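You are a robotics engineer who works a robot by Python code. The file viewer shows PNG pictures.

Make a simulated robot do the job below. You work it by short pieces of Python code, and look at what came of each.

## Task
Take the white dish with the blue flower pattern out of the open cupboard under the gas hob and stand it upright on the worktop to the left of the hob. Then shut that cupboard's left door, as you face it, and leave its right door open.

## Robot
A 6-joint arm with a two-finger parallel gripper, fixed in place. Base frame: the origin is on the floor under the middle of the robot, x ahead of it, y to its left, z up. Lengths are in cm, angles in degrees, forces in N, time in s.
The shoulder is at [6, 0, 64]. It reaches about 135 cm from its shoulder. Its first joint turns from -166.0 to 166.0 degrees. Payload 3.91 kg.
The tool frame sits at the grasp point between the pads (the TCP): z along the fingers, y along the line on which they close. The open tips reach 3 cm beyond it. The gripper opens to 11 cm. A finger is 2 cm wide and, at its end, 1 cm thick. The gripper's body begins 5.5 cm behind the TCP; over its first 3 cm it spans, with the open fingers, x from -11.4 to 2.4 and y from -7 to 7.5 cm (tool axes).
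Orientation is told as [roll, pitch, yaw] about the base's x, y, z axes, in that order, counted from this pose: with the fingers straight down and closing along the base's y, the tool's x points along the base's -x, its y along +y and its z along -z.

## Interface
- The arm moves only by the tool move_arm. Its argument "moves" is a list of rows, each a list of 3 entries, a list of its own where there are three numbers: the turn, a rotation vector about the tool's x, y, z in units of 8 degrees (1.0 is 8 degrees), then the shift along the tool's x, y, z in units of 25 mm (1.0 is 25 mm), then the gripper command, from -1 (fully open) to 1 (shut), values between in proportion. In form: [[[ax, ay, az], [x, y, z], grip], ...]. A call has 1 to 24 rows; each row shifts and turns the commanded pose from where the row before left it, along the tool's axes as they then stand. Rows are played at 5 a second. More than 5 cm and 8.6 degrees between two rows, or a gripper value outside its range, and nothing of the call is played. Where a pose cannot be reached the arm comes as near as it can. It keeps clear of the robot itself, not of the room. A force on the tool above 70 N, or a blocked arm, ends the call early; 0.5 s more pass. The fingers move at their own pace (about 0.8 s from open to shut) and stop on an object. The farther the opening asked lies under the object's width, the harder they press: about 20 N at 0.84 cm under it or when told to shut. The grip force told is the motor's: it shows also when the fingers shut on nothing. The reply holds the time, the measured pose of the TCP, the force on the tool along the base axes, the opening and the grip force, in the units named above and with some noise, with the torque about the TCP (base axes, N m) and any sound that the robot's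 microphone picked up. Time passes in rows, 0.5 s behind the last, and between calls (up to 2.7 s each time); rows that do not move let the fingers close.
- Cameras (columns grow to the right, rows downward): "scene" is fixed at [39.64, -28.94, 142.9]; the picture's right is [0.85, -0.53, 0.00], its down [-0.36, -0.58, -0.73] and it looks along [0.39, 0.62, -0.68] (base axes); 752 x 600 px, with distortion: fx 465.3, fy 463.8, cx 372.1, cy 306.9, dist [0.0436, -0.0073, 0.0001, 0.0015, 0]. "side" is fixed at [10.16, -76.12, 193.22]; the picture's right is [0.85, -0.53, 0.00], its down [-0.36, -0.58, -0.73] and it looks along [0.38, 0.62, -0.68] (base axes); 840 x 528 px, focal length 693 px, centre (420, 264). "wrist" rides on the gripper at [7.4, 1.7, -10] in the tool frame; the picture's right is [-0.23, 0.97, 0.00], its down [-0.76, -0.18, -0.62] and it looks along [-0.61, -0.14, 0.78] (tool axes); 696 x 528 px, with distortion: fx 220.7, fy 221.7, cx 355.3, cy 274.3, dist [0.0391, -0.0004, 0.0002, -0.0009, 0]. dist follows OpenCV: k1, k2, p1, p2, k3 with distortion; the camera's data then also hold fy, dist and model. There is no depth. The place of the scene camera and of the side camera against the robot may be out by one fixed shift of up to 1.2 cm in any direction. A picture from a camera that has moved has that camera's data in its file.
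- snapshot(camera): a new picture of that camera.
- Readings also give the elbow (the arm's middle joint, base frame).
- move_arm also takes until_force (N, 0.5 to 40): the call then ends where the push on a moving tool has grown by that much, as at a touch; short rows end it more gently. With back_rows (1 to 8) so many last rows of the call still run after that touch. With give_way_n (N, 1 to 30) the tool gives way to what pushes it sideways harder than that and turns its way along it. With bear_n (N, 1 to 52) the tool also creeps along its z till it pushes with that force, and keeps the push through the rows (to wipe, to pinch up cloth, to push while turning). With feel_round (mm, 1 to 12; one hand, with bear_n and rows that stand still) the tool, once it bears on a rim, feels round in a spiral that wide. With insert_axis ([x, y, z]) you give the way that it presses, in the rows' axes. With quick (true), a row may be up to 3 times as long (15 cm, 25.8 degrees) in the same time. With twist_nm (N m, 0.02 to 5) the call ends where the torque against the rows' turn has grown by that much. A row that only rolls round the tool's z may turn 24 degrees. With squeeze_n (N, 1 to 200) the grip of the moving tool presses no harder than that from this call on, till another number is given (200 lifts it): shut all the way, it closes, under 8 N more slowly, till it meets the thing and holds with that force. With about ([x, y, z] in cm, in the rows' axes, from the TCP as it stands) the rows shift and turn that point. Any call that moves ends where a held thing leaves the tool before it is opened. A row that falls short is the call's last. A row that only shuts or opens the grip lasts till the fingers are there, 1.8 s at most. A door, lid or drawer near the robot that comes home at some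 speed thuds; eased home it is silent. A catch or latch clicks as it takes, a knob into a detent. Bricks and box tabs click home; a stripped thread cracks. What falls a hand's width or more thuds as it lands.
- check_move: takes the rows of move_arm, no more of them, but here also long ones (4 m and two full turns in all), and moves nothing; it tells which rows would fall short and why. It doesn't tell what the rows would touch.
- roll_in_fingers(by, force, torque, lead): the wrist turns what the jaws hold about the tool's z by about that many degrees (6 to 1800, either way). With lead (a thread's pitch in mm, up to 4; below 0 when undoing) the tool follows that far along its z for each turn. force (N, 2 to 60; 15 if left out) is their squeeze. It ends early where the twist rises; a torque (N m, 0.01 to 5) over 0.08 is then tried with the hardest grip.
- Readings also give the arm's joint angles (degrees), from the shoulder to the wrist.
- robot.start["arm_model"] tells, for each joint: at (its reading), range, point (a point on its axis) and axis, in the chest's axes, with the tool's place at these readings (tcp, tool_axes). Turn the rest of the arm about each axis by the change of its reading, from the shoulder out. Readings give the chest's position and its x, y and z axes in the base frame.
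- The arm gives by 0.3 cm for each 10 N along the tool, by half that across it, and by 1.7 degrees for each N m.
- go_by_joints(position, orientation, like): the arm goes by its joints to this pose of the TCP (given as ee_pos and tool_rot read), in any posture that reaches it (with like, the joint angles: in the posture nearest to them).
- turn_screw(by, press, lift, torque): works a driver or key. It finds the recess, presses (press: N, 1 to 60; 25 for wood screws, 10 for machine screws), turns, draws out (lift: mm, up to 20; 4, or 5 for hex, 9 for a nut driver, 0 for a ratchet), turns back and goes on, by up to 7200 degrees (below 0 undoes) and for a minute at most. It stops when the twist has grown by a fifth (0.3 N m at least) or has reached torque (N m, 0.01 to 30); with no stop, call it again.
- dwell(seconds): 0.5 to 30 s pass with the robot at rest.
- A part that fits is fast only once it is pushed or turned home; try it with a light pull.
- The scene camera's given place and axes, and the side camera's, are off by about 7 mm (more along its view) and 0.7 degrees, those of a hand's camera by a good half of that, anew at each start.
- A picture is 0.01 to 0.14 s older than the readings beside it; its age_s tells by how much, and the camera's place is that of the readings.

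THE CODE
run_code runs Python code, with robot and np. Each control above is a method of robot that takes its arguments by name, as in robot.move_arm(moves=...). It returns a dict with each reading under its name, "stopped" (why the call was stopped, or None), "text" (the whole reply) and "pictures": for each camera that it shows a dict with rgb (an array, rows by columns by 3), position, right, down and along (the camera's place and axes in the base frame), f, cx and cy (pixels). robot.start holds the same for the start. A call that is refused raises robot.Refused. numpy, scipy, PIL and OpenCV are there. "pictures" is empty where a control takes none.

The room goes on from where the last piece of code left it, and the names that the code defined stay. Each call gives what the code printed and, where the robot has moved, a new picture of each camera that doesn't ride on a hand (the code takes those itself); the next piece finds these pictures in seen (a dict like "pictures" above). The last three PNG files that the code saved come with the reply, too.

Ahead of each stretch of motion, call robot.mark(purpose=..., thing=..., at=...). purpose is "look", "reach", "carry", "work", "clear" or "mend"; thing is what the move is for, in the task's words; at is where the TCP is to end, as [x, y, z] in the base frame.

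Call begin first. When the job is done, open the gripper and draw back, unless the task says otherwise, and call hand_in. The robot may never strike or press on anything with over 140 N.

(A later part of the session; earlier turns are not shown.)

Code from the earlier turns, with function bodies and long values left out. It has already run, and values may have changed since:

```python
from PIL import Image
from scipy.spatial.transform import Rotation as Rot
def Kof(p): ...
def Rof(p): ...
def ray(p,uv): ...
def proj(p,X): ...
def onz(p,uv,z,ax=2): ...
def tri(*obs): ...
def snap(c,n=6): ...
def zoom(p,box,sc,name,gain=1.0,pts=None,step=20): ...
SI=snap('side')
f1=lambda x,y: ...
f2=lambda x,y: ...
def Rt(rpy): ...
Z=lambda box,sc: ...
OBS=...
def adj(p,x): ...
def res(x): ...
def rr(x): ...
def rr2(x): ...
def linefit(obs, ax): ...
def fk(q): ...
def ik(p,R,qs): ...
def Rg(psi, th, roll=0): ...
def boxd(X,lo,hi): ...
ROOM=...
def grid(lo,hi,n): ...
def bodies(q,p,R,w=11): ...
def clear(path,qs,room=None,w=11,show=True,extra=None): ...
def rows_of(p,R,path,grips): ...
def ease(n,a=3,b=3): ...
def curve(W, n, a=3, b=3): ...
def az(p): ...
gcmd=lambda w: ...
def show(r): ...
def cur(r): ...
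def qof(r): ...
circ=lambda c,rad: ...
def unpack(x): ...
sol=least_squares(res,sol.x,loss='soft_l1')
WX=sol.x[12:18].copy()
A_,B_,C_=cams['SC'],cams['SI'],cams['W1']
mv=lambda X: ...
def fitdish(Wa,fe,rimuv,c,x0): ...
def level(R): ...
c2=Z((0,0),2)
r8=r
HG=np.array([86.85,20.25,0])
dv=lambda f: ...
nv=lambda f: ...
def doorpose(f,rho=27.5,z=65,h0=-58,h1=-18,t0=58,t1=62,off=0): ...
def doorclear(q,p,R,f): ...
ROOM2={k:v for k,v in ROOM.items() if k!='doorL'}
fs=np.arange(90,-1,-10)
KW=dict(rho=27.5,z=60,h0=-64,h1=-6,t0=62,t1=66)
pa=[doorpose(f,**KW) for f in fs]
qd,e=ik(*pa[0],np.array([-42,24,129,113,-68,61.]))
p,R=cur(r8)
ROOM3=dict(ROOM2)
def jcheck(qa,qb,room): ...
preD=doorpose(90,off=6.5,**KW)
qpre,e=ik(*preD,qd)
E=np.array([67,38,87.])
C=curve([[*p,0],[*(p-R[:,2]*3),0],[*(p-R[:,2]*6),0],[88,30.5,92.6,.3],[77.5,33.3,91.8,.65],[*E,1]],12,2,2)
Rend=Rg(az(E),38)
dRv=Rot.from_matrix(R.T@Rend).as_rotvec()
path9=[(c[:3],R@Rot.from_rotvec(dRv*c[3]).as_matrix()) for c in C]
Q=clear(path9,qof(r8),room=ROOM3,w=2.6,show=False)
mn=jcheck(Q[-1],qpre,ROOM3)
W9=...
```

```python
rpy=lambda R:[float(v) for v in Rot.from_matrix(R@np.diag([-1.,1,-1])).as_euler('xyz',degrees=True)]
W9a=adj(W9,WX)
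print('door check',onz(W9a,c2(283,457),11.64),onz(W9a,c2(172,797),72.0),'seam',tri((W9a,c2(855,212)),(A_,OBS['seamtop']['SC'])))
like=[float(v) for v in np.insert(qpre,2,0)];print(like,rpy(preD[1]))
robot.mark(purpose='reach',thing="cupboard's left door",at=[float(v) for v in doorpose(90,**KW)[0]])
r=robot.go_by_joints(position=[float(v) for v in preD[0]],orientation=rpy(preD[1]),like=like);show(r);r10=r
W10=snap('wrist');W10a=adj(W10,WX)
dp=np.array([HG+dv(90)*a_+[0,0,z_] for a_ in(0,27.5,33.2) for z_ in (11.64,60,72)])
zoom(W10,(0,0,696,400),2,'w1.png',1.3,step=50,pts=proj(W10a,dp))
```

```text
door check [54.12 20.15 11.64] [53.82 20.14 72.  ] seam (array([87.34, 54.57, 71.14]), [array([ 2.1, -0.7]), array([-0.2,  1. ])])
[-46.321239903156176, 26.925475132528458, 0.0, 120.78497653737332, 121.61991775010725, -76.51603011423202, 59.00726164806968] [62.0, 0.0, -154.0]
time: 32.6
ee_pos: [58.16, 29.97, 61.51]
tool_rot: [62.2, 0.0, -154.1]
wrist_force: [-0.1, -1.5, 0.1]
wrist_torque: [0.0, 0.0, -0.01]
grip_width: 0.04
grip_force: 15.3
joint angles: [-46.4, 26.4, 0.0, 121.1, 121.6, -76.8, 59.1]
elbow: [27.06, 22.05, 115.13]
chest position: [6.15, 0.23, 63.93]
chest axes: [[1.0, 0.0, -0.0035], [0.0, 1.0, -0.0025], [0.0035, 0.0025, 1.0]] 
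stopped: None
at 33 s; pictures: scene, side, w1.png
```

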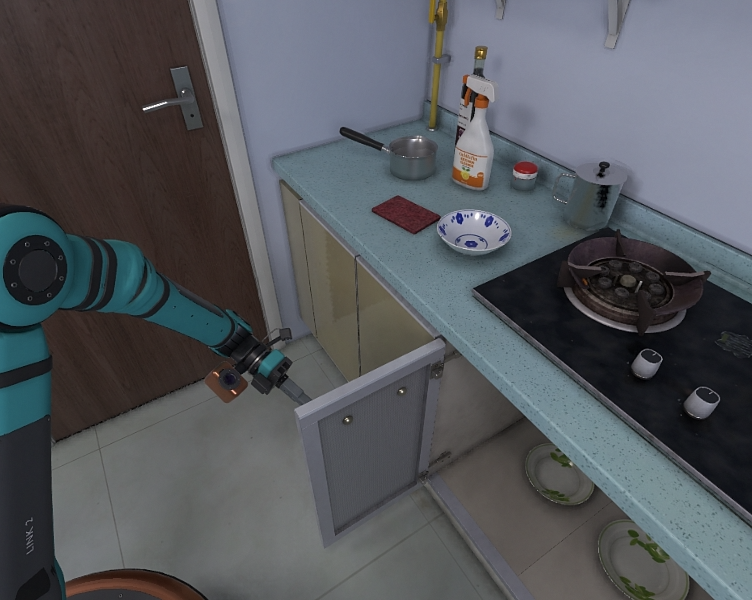

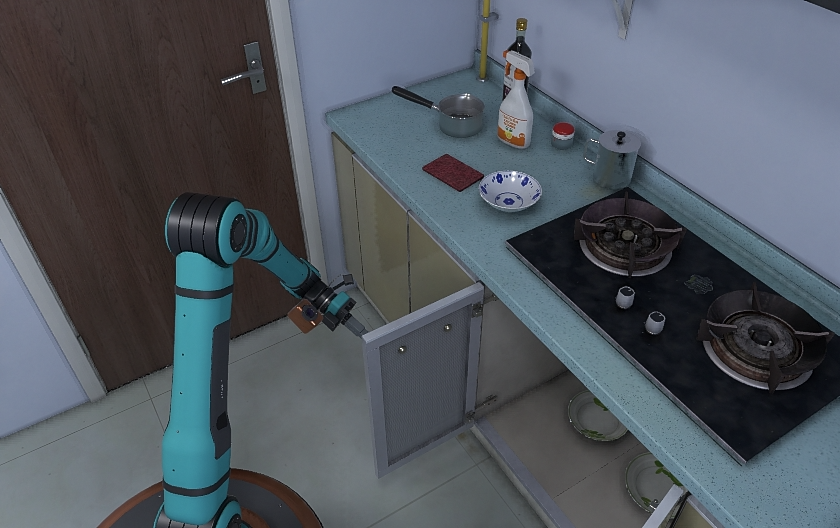

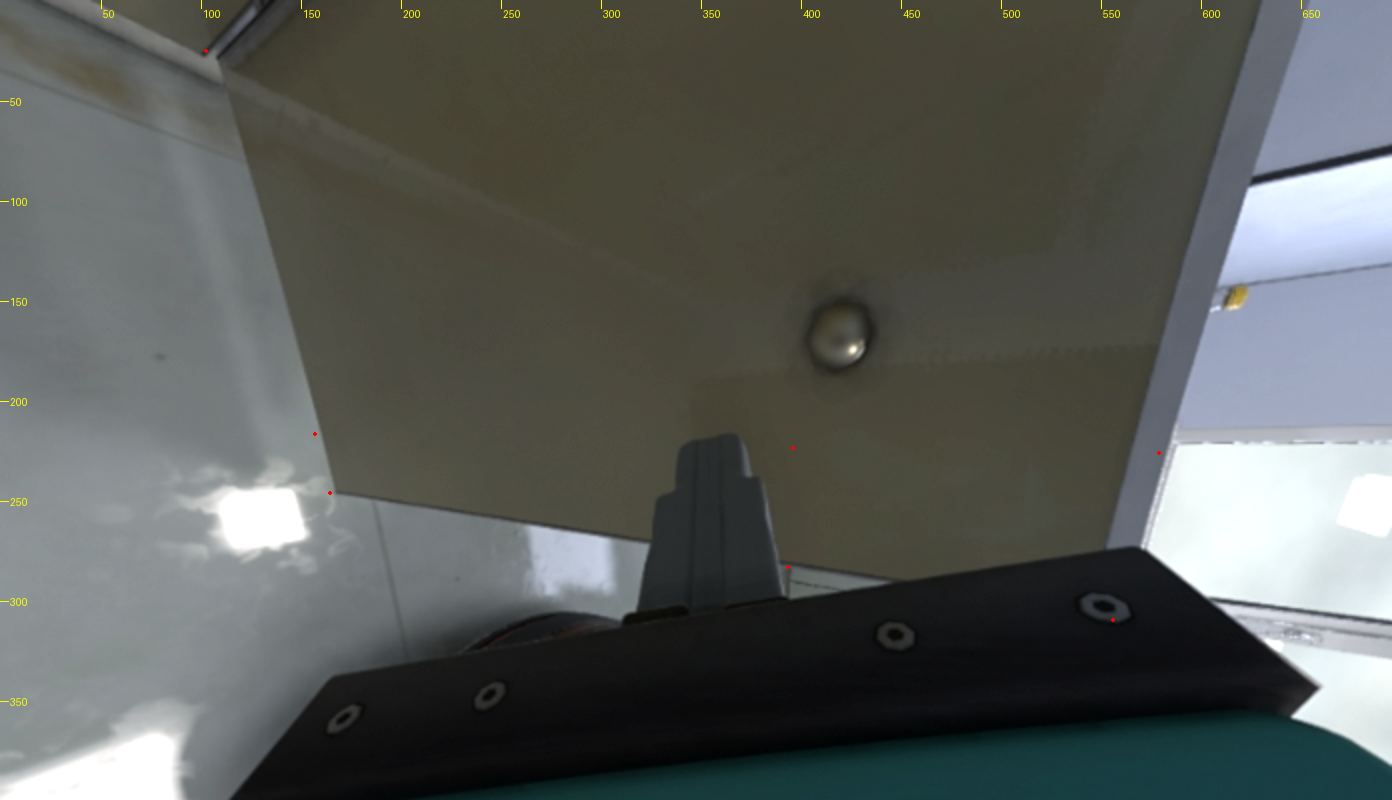

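```python
p,R=cur(r10)
v=np.array([1,1.9,1.9,1.3,1.0,1.3,1.8,2.2,2.4,2.5,2.5,2.5,2.5,2.5,2.5,2.4,2.3,2.2,2.0,1.8,1.5,1.2,.9,.5]);Ltot=6.5+np.radians(78)*27.5;sL=np.cumsum(v)*Ltot/v.sum()
path11=[doorpose(90,off=6.5-x,**KW) if x<6.5 else doorpose(90-np.degrees((x-6.5)/27.5),**KW) for x in sL]
Q=clear(path11,qof(r10),room=ROOM2,w=0,show=False);print(Q[::4].round(0))
rows11=rows_of(p,R,path11,1);ck=robot.check_move(moves=rows11)['text'];print(ck)
if 'every row' in ck:
    robot.mark(purpose='work',thing="cupboard's left door",at=[float(x) for x in doorpose(0,**KW)[0]])
    r=robot.move_arm(moves=rows11);show(r);r11=r;print(path11[-1][0])
    W11=snap('wrist');zoom(W11,(0,0,696,400),2,'w1.png',1.3,step=50)
```

```text
[((9.4, 23), ('hand', 'top')), ((10.4, 23), ('fing', 'rail')), ((11.6, 23), ('hand', 'rail'))]
[[-46.  26. 122. 121. -76.  59.]
 [-42.  24. 127. 117. -73.  60.]
 [-36.  19. 136. 101. -65.  62.]
 [-23.  17. 142.  75. -56.  67.]
 [ -9.  18. 140.  46. -48.  73.]
 [ -1.  21. 135.  24. -43.  79.]]
rows 24 max cm 2.55 max deg 3.31
every row is in reach
time: 38.5
ee_pos: [77.99, -5.81, 61.15]
tool_rot: [65.1, 0.0, -103.5]
wrist_force: [0.2, 0.2, 0.2]
wrist_torque: [0.02, 0.01, 0.01]
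grip_width: 0.04
grip_force: 15.3
joint angles: [1.5, 21.5, 0.0, 133.1, 16.8, -40.7, 82.3]
elbow: [32.13, -0.68, 117.47]
joints allow a turn about the tool's z of: [90.0, -250.0]
chest position: [6.17, 0.02, 63.94]
chest axes: [[1.0, 0.0, -0.0041], [0.0, 1.0, 0.0001], [0.0041, -0.0001, 1.0]] 
stopped: None
[77.96 -5.89 61.29]
at 39 s; pictures: scene, side, w1.png
```

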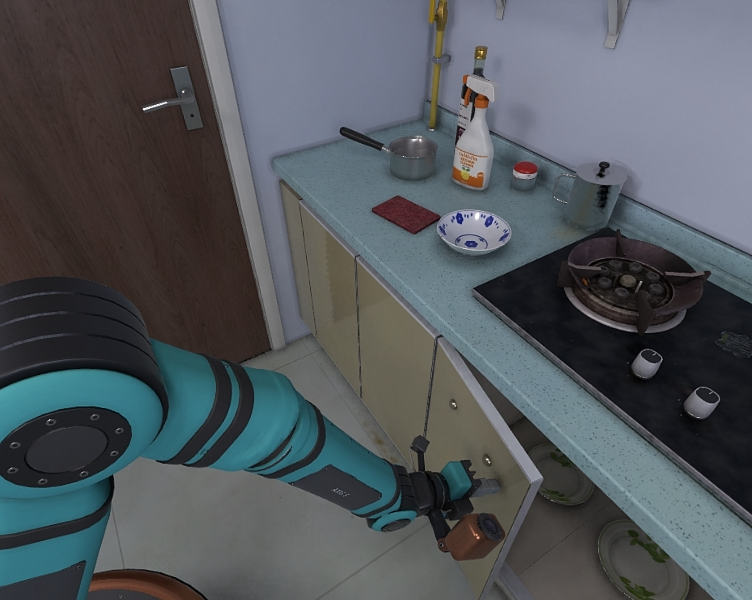

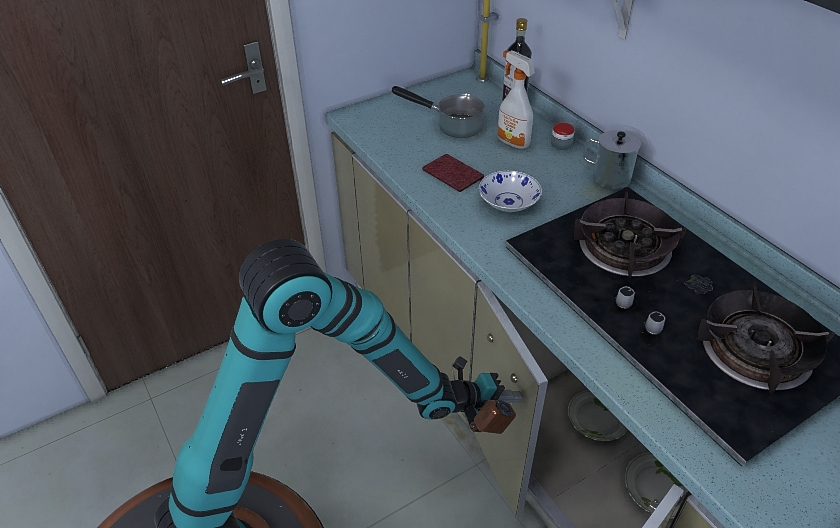

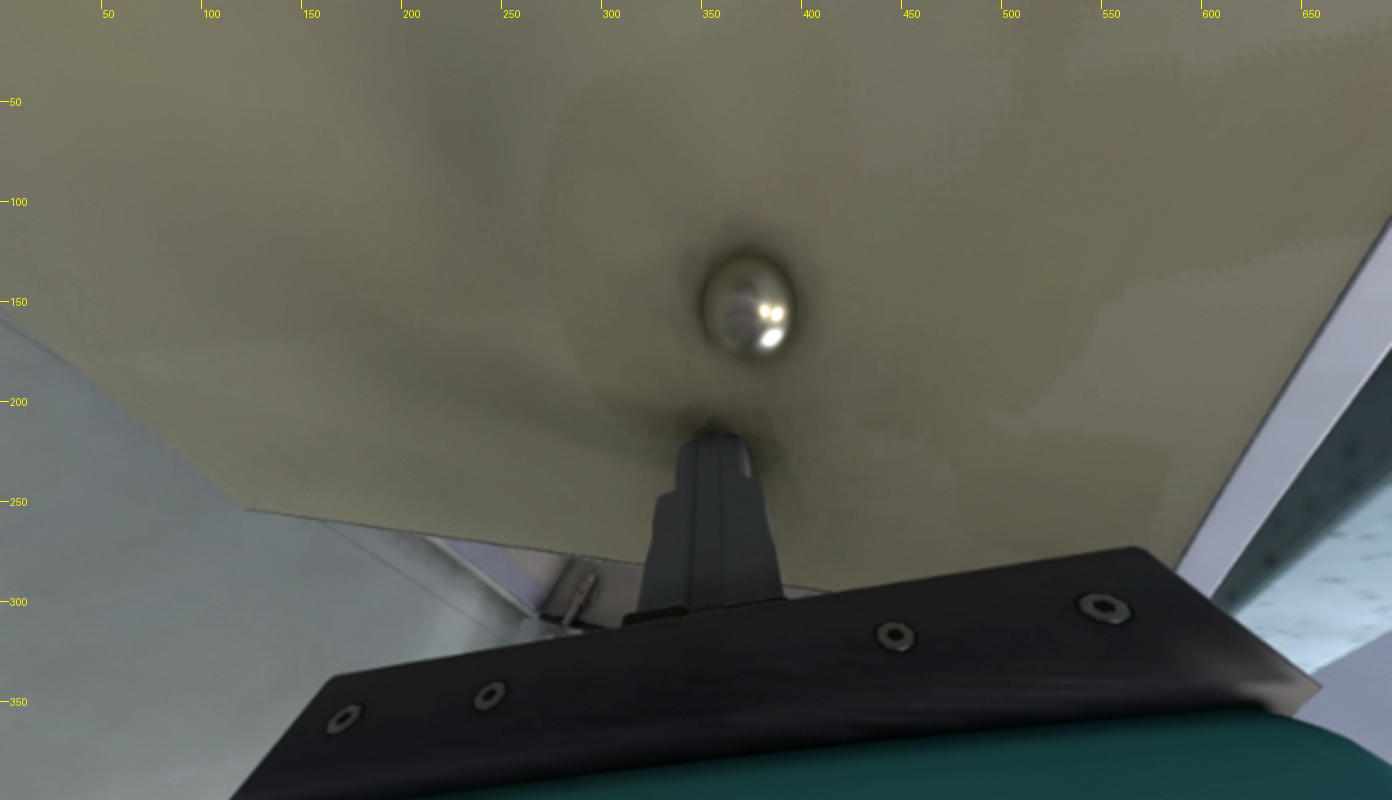

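```python
p,R=cur(r11)
steps=np.array([.3]+[.48]*8+[.4,.35,.3]+[.22]*8);ff=12-np.degrees(np.cumsum(steps)/27.5);print(ff)
path12=[doorpose(f,**KW) for f in ff]
r=robot.move_arm(moves=rows_of(p,R,path12,1),until_force=7);show(r);r12=r;print(doorpose(0,**KW)[0])
W12=snap('wrist');zoom(W12,(0,0,696,400),2,'w1.png',1.3,step=50)
```

```text
[11.37 10.37  9.37  8.37  7.37  6.37  5.37  4.37  3.37  2.54  1.81  1.19
  0.73  0.27 -0.19 -0.65 -1.11 -1.56 -2.02 -2.48]
rows 20 max cm 0.47 max deg 0.65
time: 42.5
ee_pos: [83.39, -6.88, 61.12]
tool_rot: [65.9, 0.1, -96.0]
wrist_force: [-0.6, -0.4, -0.3]
wrist_torque: [-0.01, 0.03, 0.02]
grip_width: 0.04
grip_force: 15.4
joint angles: [4.8, 24.6, 0.0, 127.4, 1.7, -38.1, 89.1]
elbow: [34.79, -2.61, 116.23]
joints allow a turn about the tool's z of: [80.0, -260.0]
chest position: [6.19, 0.01, 63.94]
chest axes: [[1.0, 0.0, -0.0043], [0.0, 1.0, 0.0003], [0.0043, -0.0003, 1.0]]
heard: click
stopped in row 17: the force on the tool changed by as much as was asked; the commanded pose now lies on the row's line, as far along as the tool got 
stopped: stopped in row 17: the force on the tool changed by as much as was asked; the commanded pose now lies on the row's line, as far along as the tool got
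[83.53 -6.95 61.26]
at 42 s; pictures: scene, side, w1.png
```

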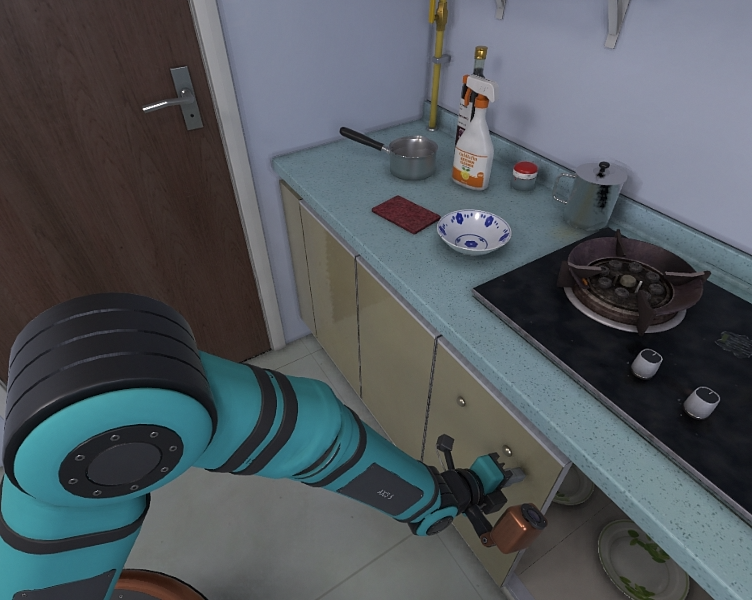

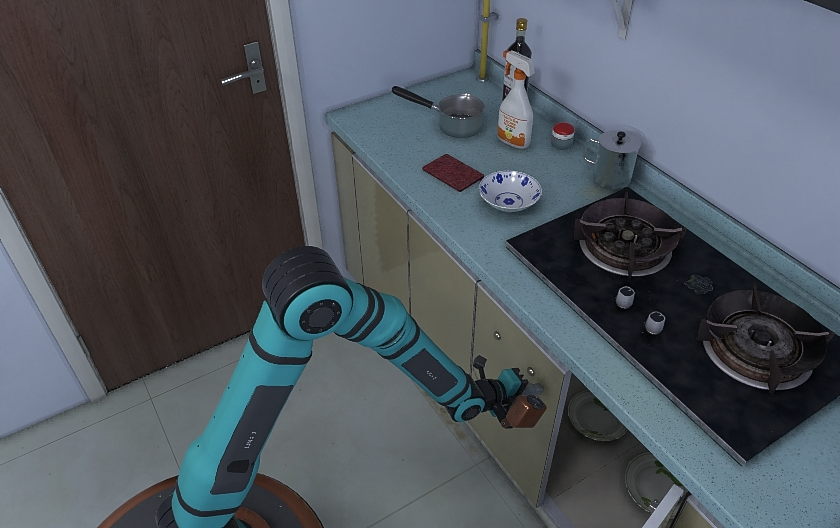

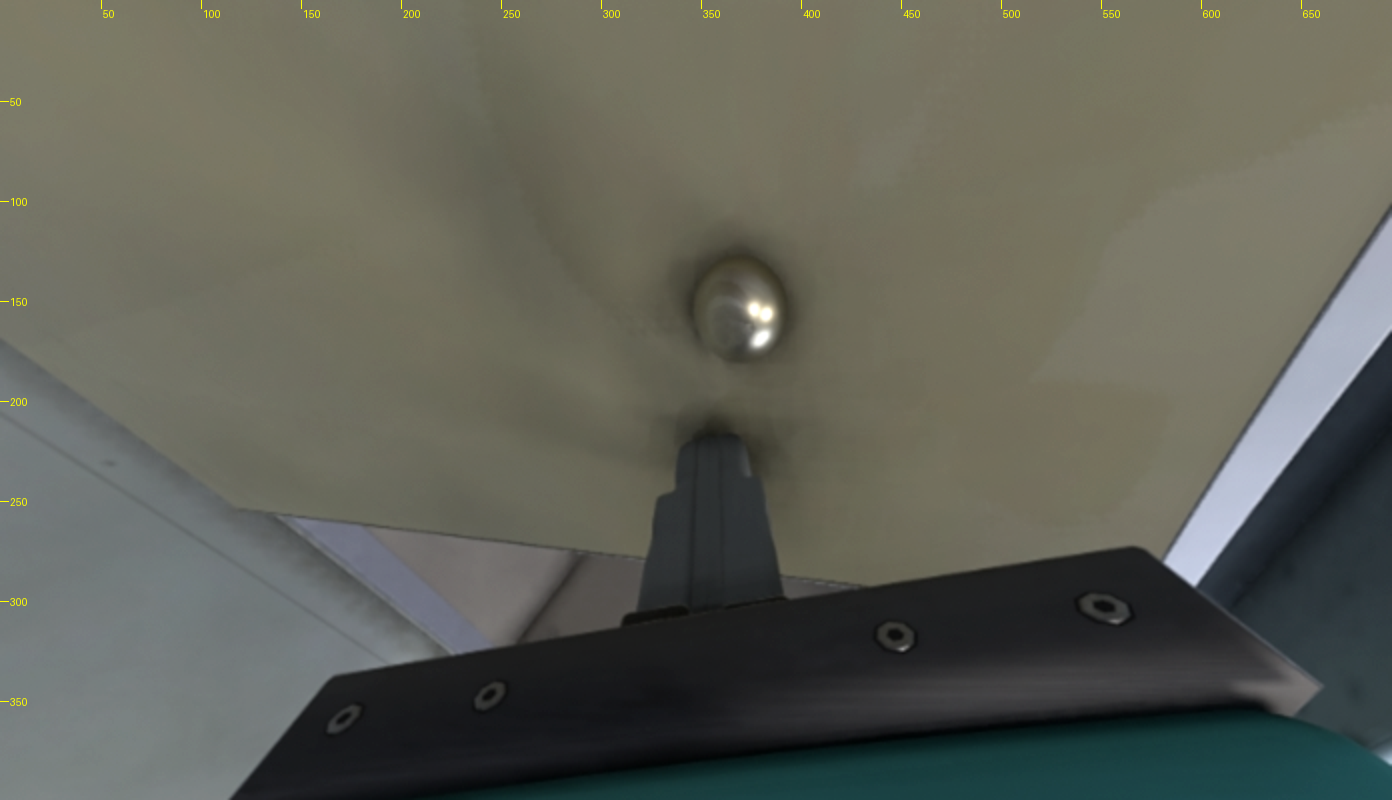

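```python
p,R=cur(r12);Eend=p-R[:,2]*16
path13=[(p+(Eend-p)*u,R) for u in ease(8,2,2)]
Q=clear(path13,qof(r12),room=ROOM2,w=0,show=False);print(Q[-1])
robot.mark(purpose='clear',thing="cupboard's left door",at=[float(x) for x in Eend])
r=robot.move_arm(moves=rows_of(p,R,path13,[1,1,.6,.2,-.2,-.6,-1,-1]));show(r)
SCf=adj(snap('scene'),sol.x[:6]);SIf=adj(snap('side'),sol.x[6:12])
line=np.array([[86.85,y,72.05] for y in np.arange(-13,60,4)]+[[86.85,-12.9,z] for z in np.arange(12,72,6)])
zoom(SIf,(380,120,760,528),3,'si.png',1.3,pts=proj(SIf,line))
zoom(SCf,(340,130,700,600),2.6,'sc.png',1.3)
df=np.abs(SIf['rgb'].astype(int)-SI['rgb'].astype(int)).max(2);Image.fromarray(np.clip(df*4,0,255).astype(np.uint8)).resize((1260,792)).save('diff.png')
```

```text
[((5.8, 0), ('hand', 'top')), ((7.4, 0), ('hand', 'rail')), ((7.9, 0), ('fing', 'rail')), ((9.7, 0), ('wrist', 'top')), ((10.5, 0), ('wrist', 'rail')), ((11.6, 1), ('fing', 'top'))]
[  4.36   9.34 142.06   2.39 -37.33  88.86]
rows 8 max cm 2.67 max deg 0.00
time: 44.6
ee_pos: [68.81, -5.39, 67.73]
tool_rot: [66.5, 0.2, -95.7]
wrist_force: [-0.1, -0.6, -0.5]
wrist_torque: [0.0, 0.01, 0.0]
grip_width: 10.96
grip_force: 0.0
joint angles: [4.6, 8.7, 0.0, 142.4, 1.6, -37.7, 89.4]
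elbow: [19.42, -1.14, 121.95]
joints allow a turn about the tool's z of: [80.0, -260.0]
chest position: [6.2, -0.0, 64.05]
chest axes: [[1.0, 0.0, -0.003], [0.0, 1.0, 0.0002], [0.003, -0.0002, 1.0]] 
stopped: None
at 45 s; pictures: scene, side, si.png, sc.png, diff.png
```

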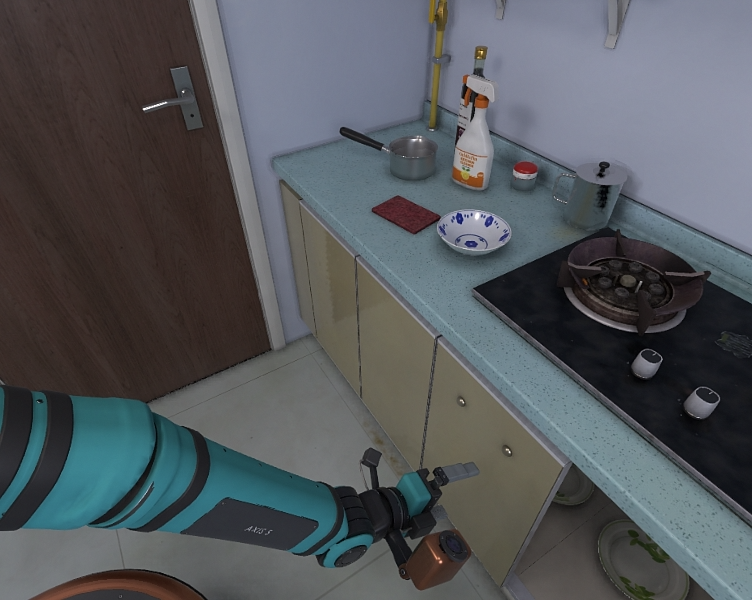

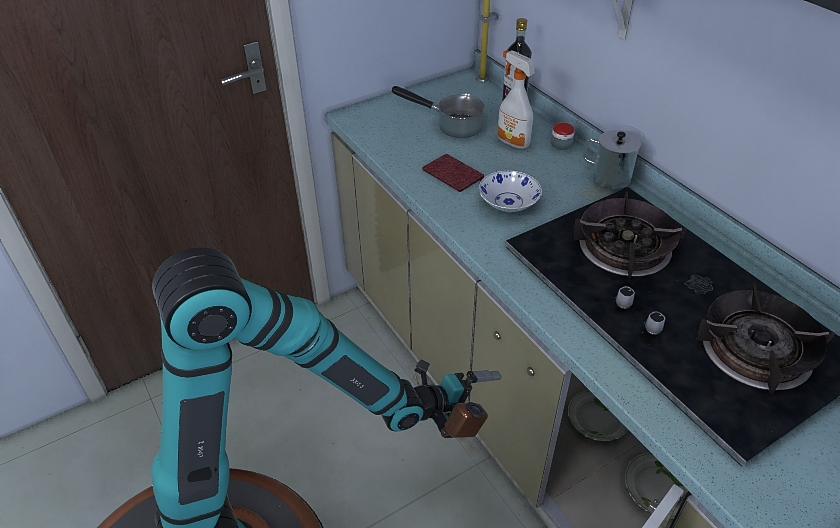

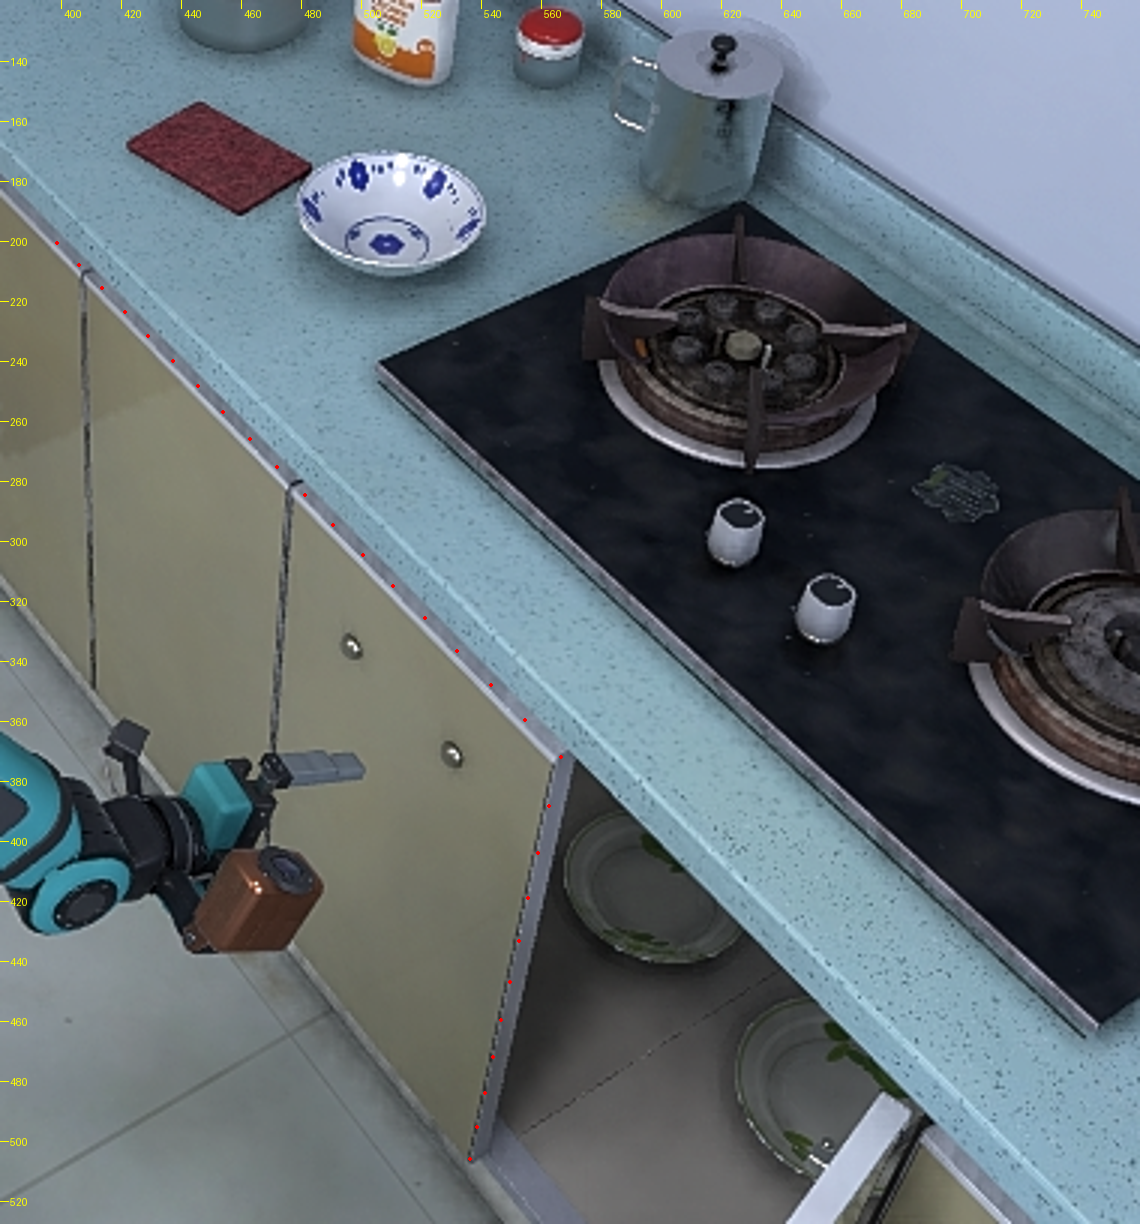

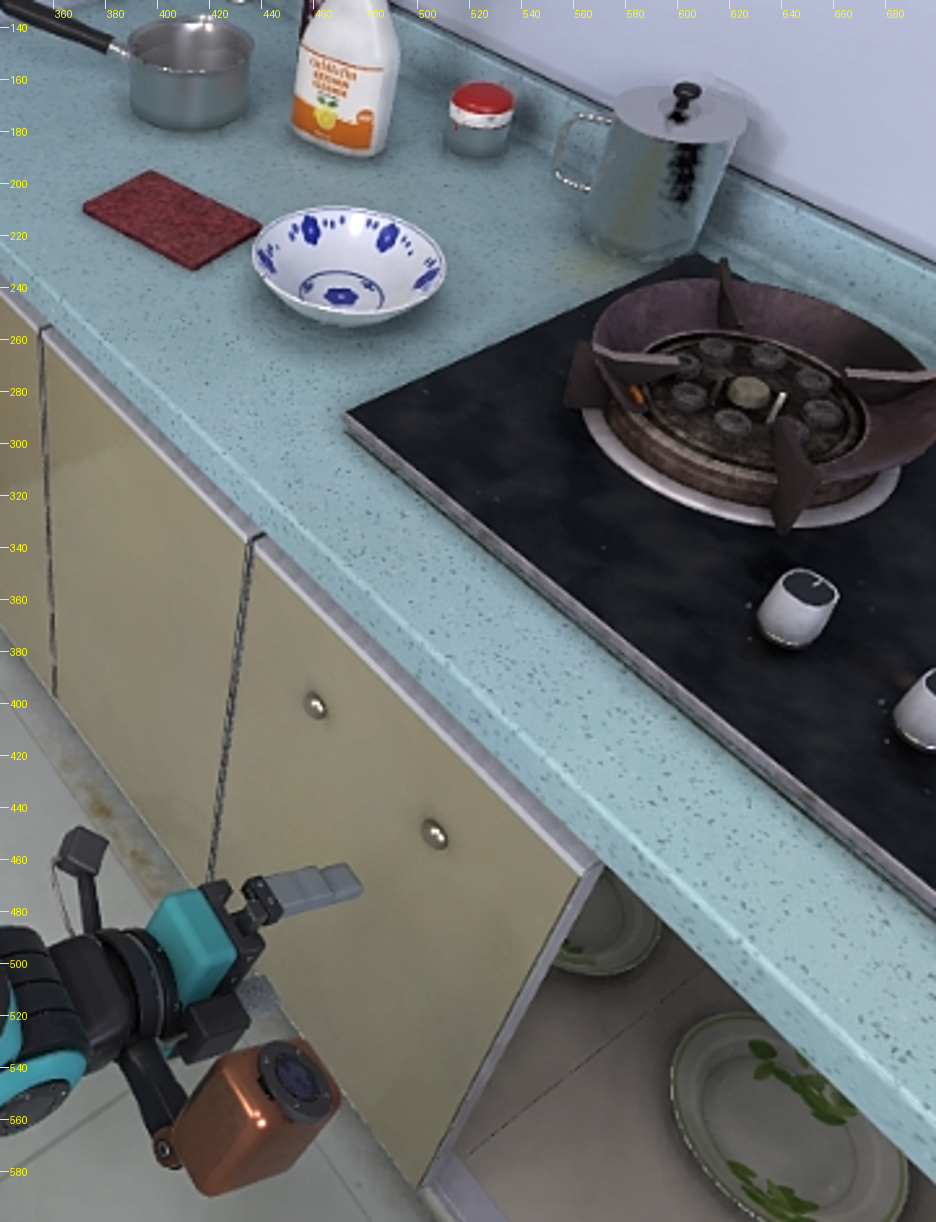

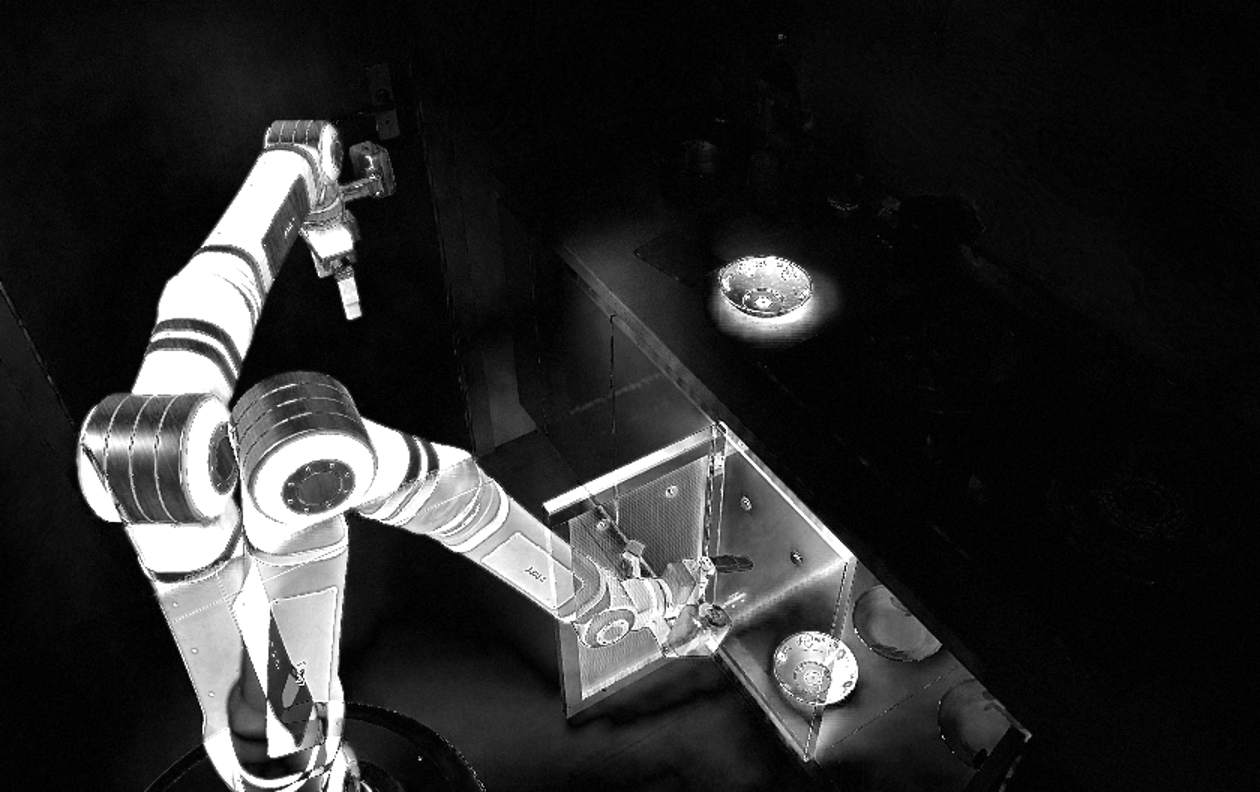

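Request:
hand_in()

```text
Handed in.
```

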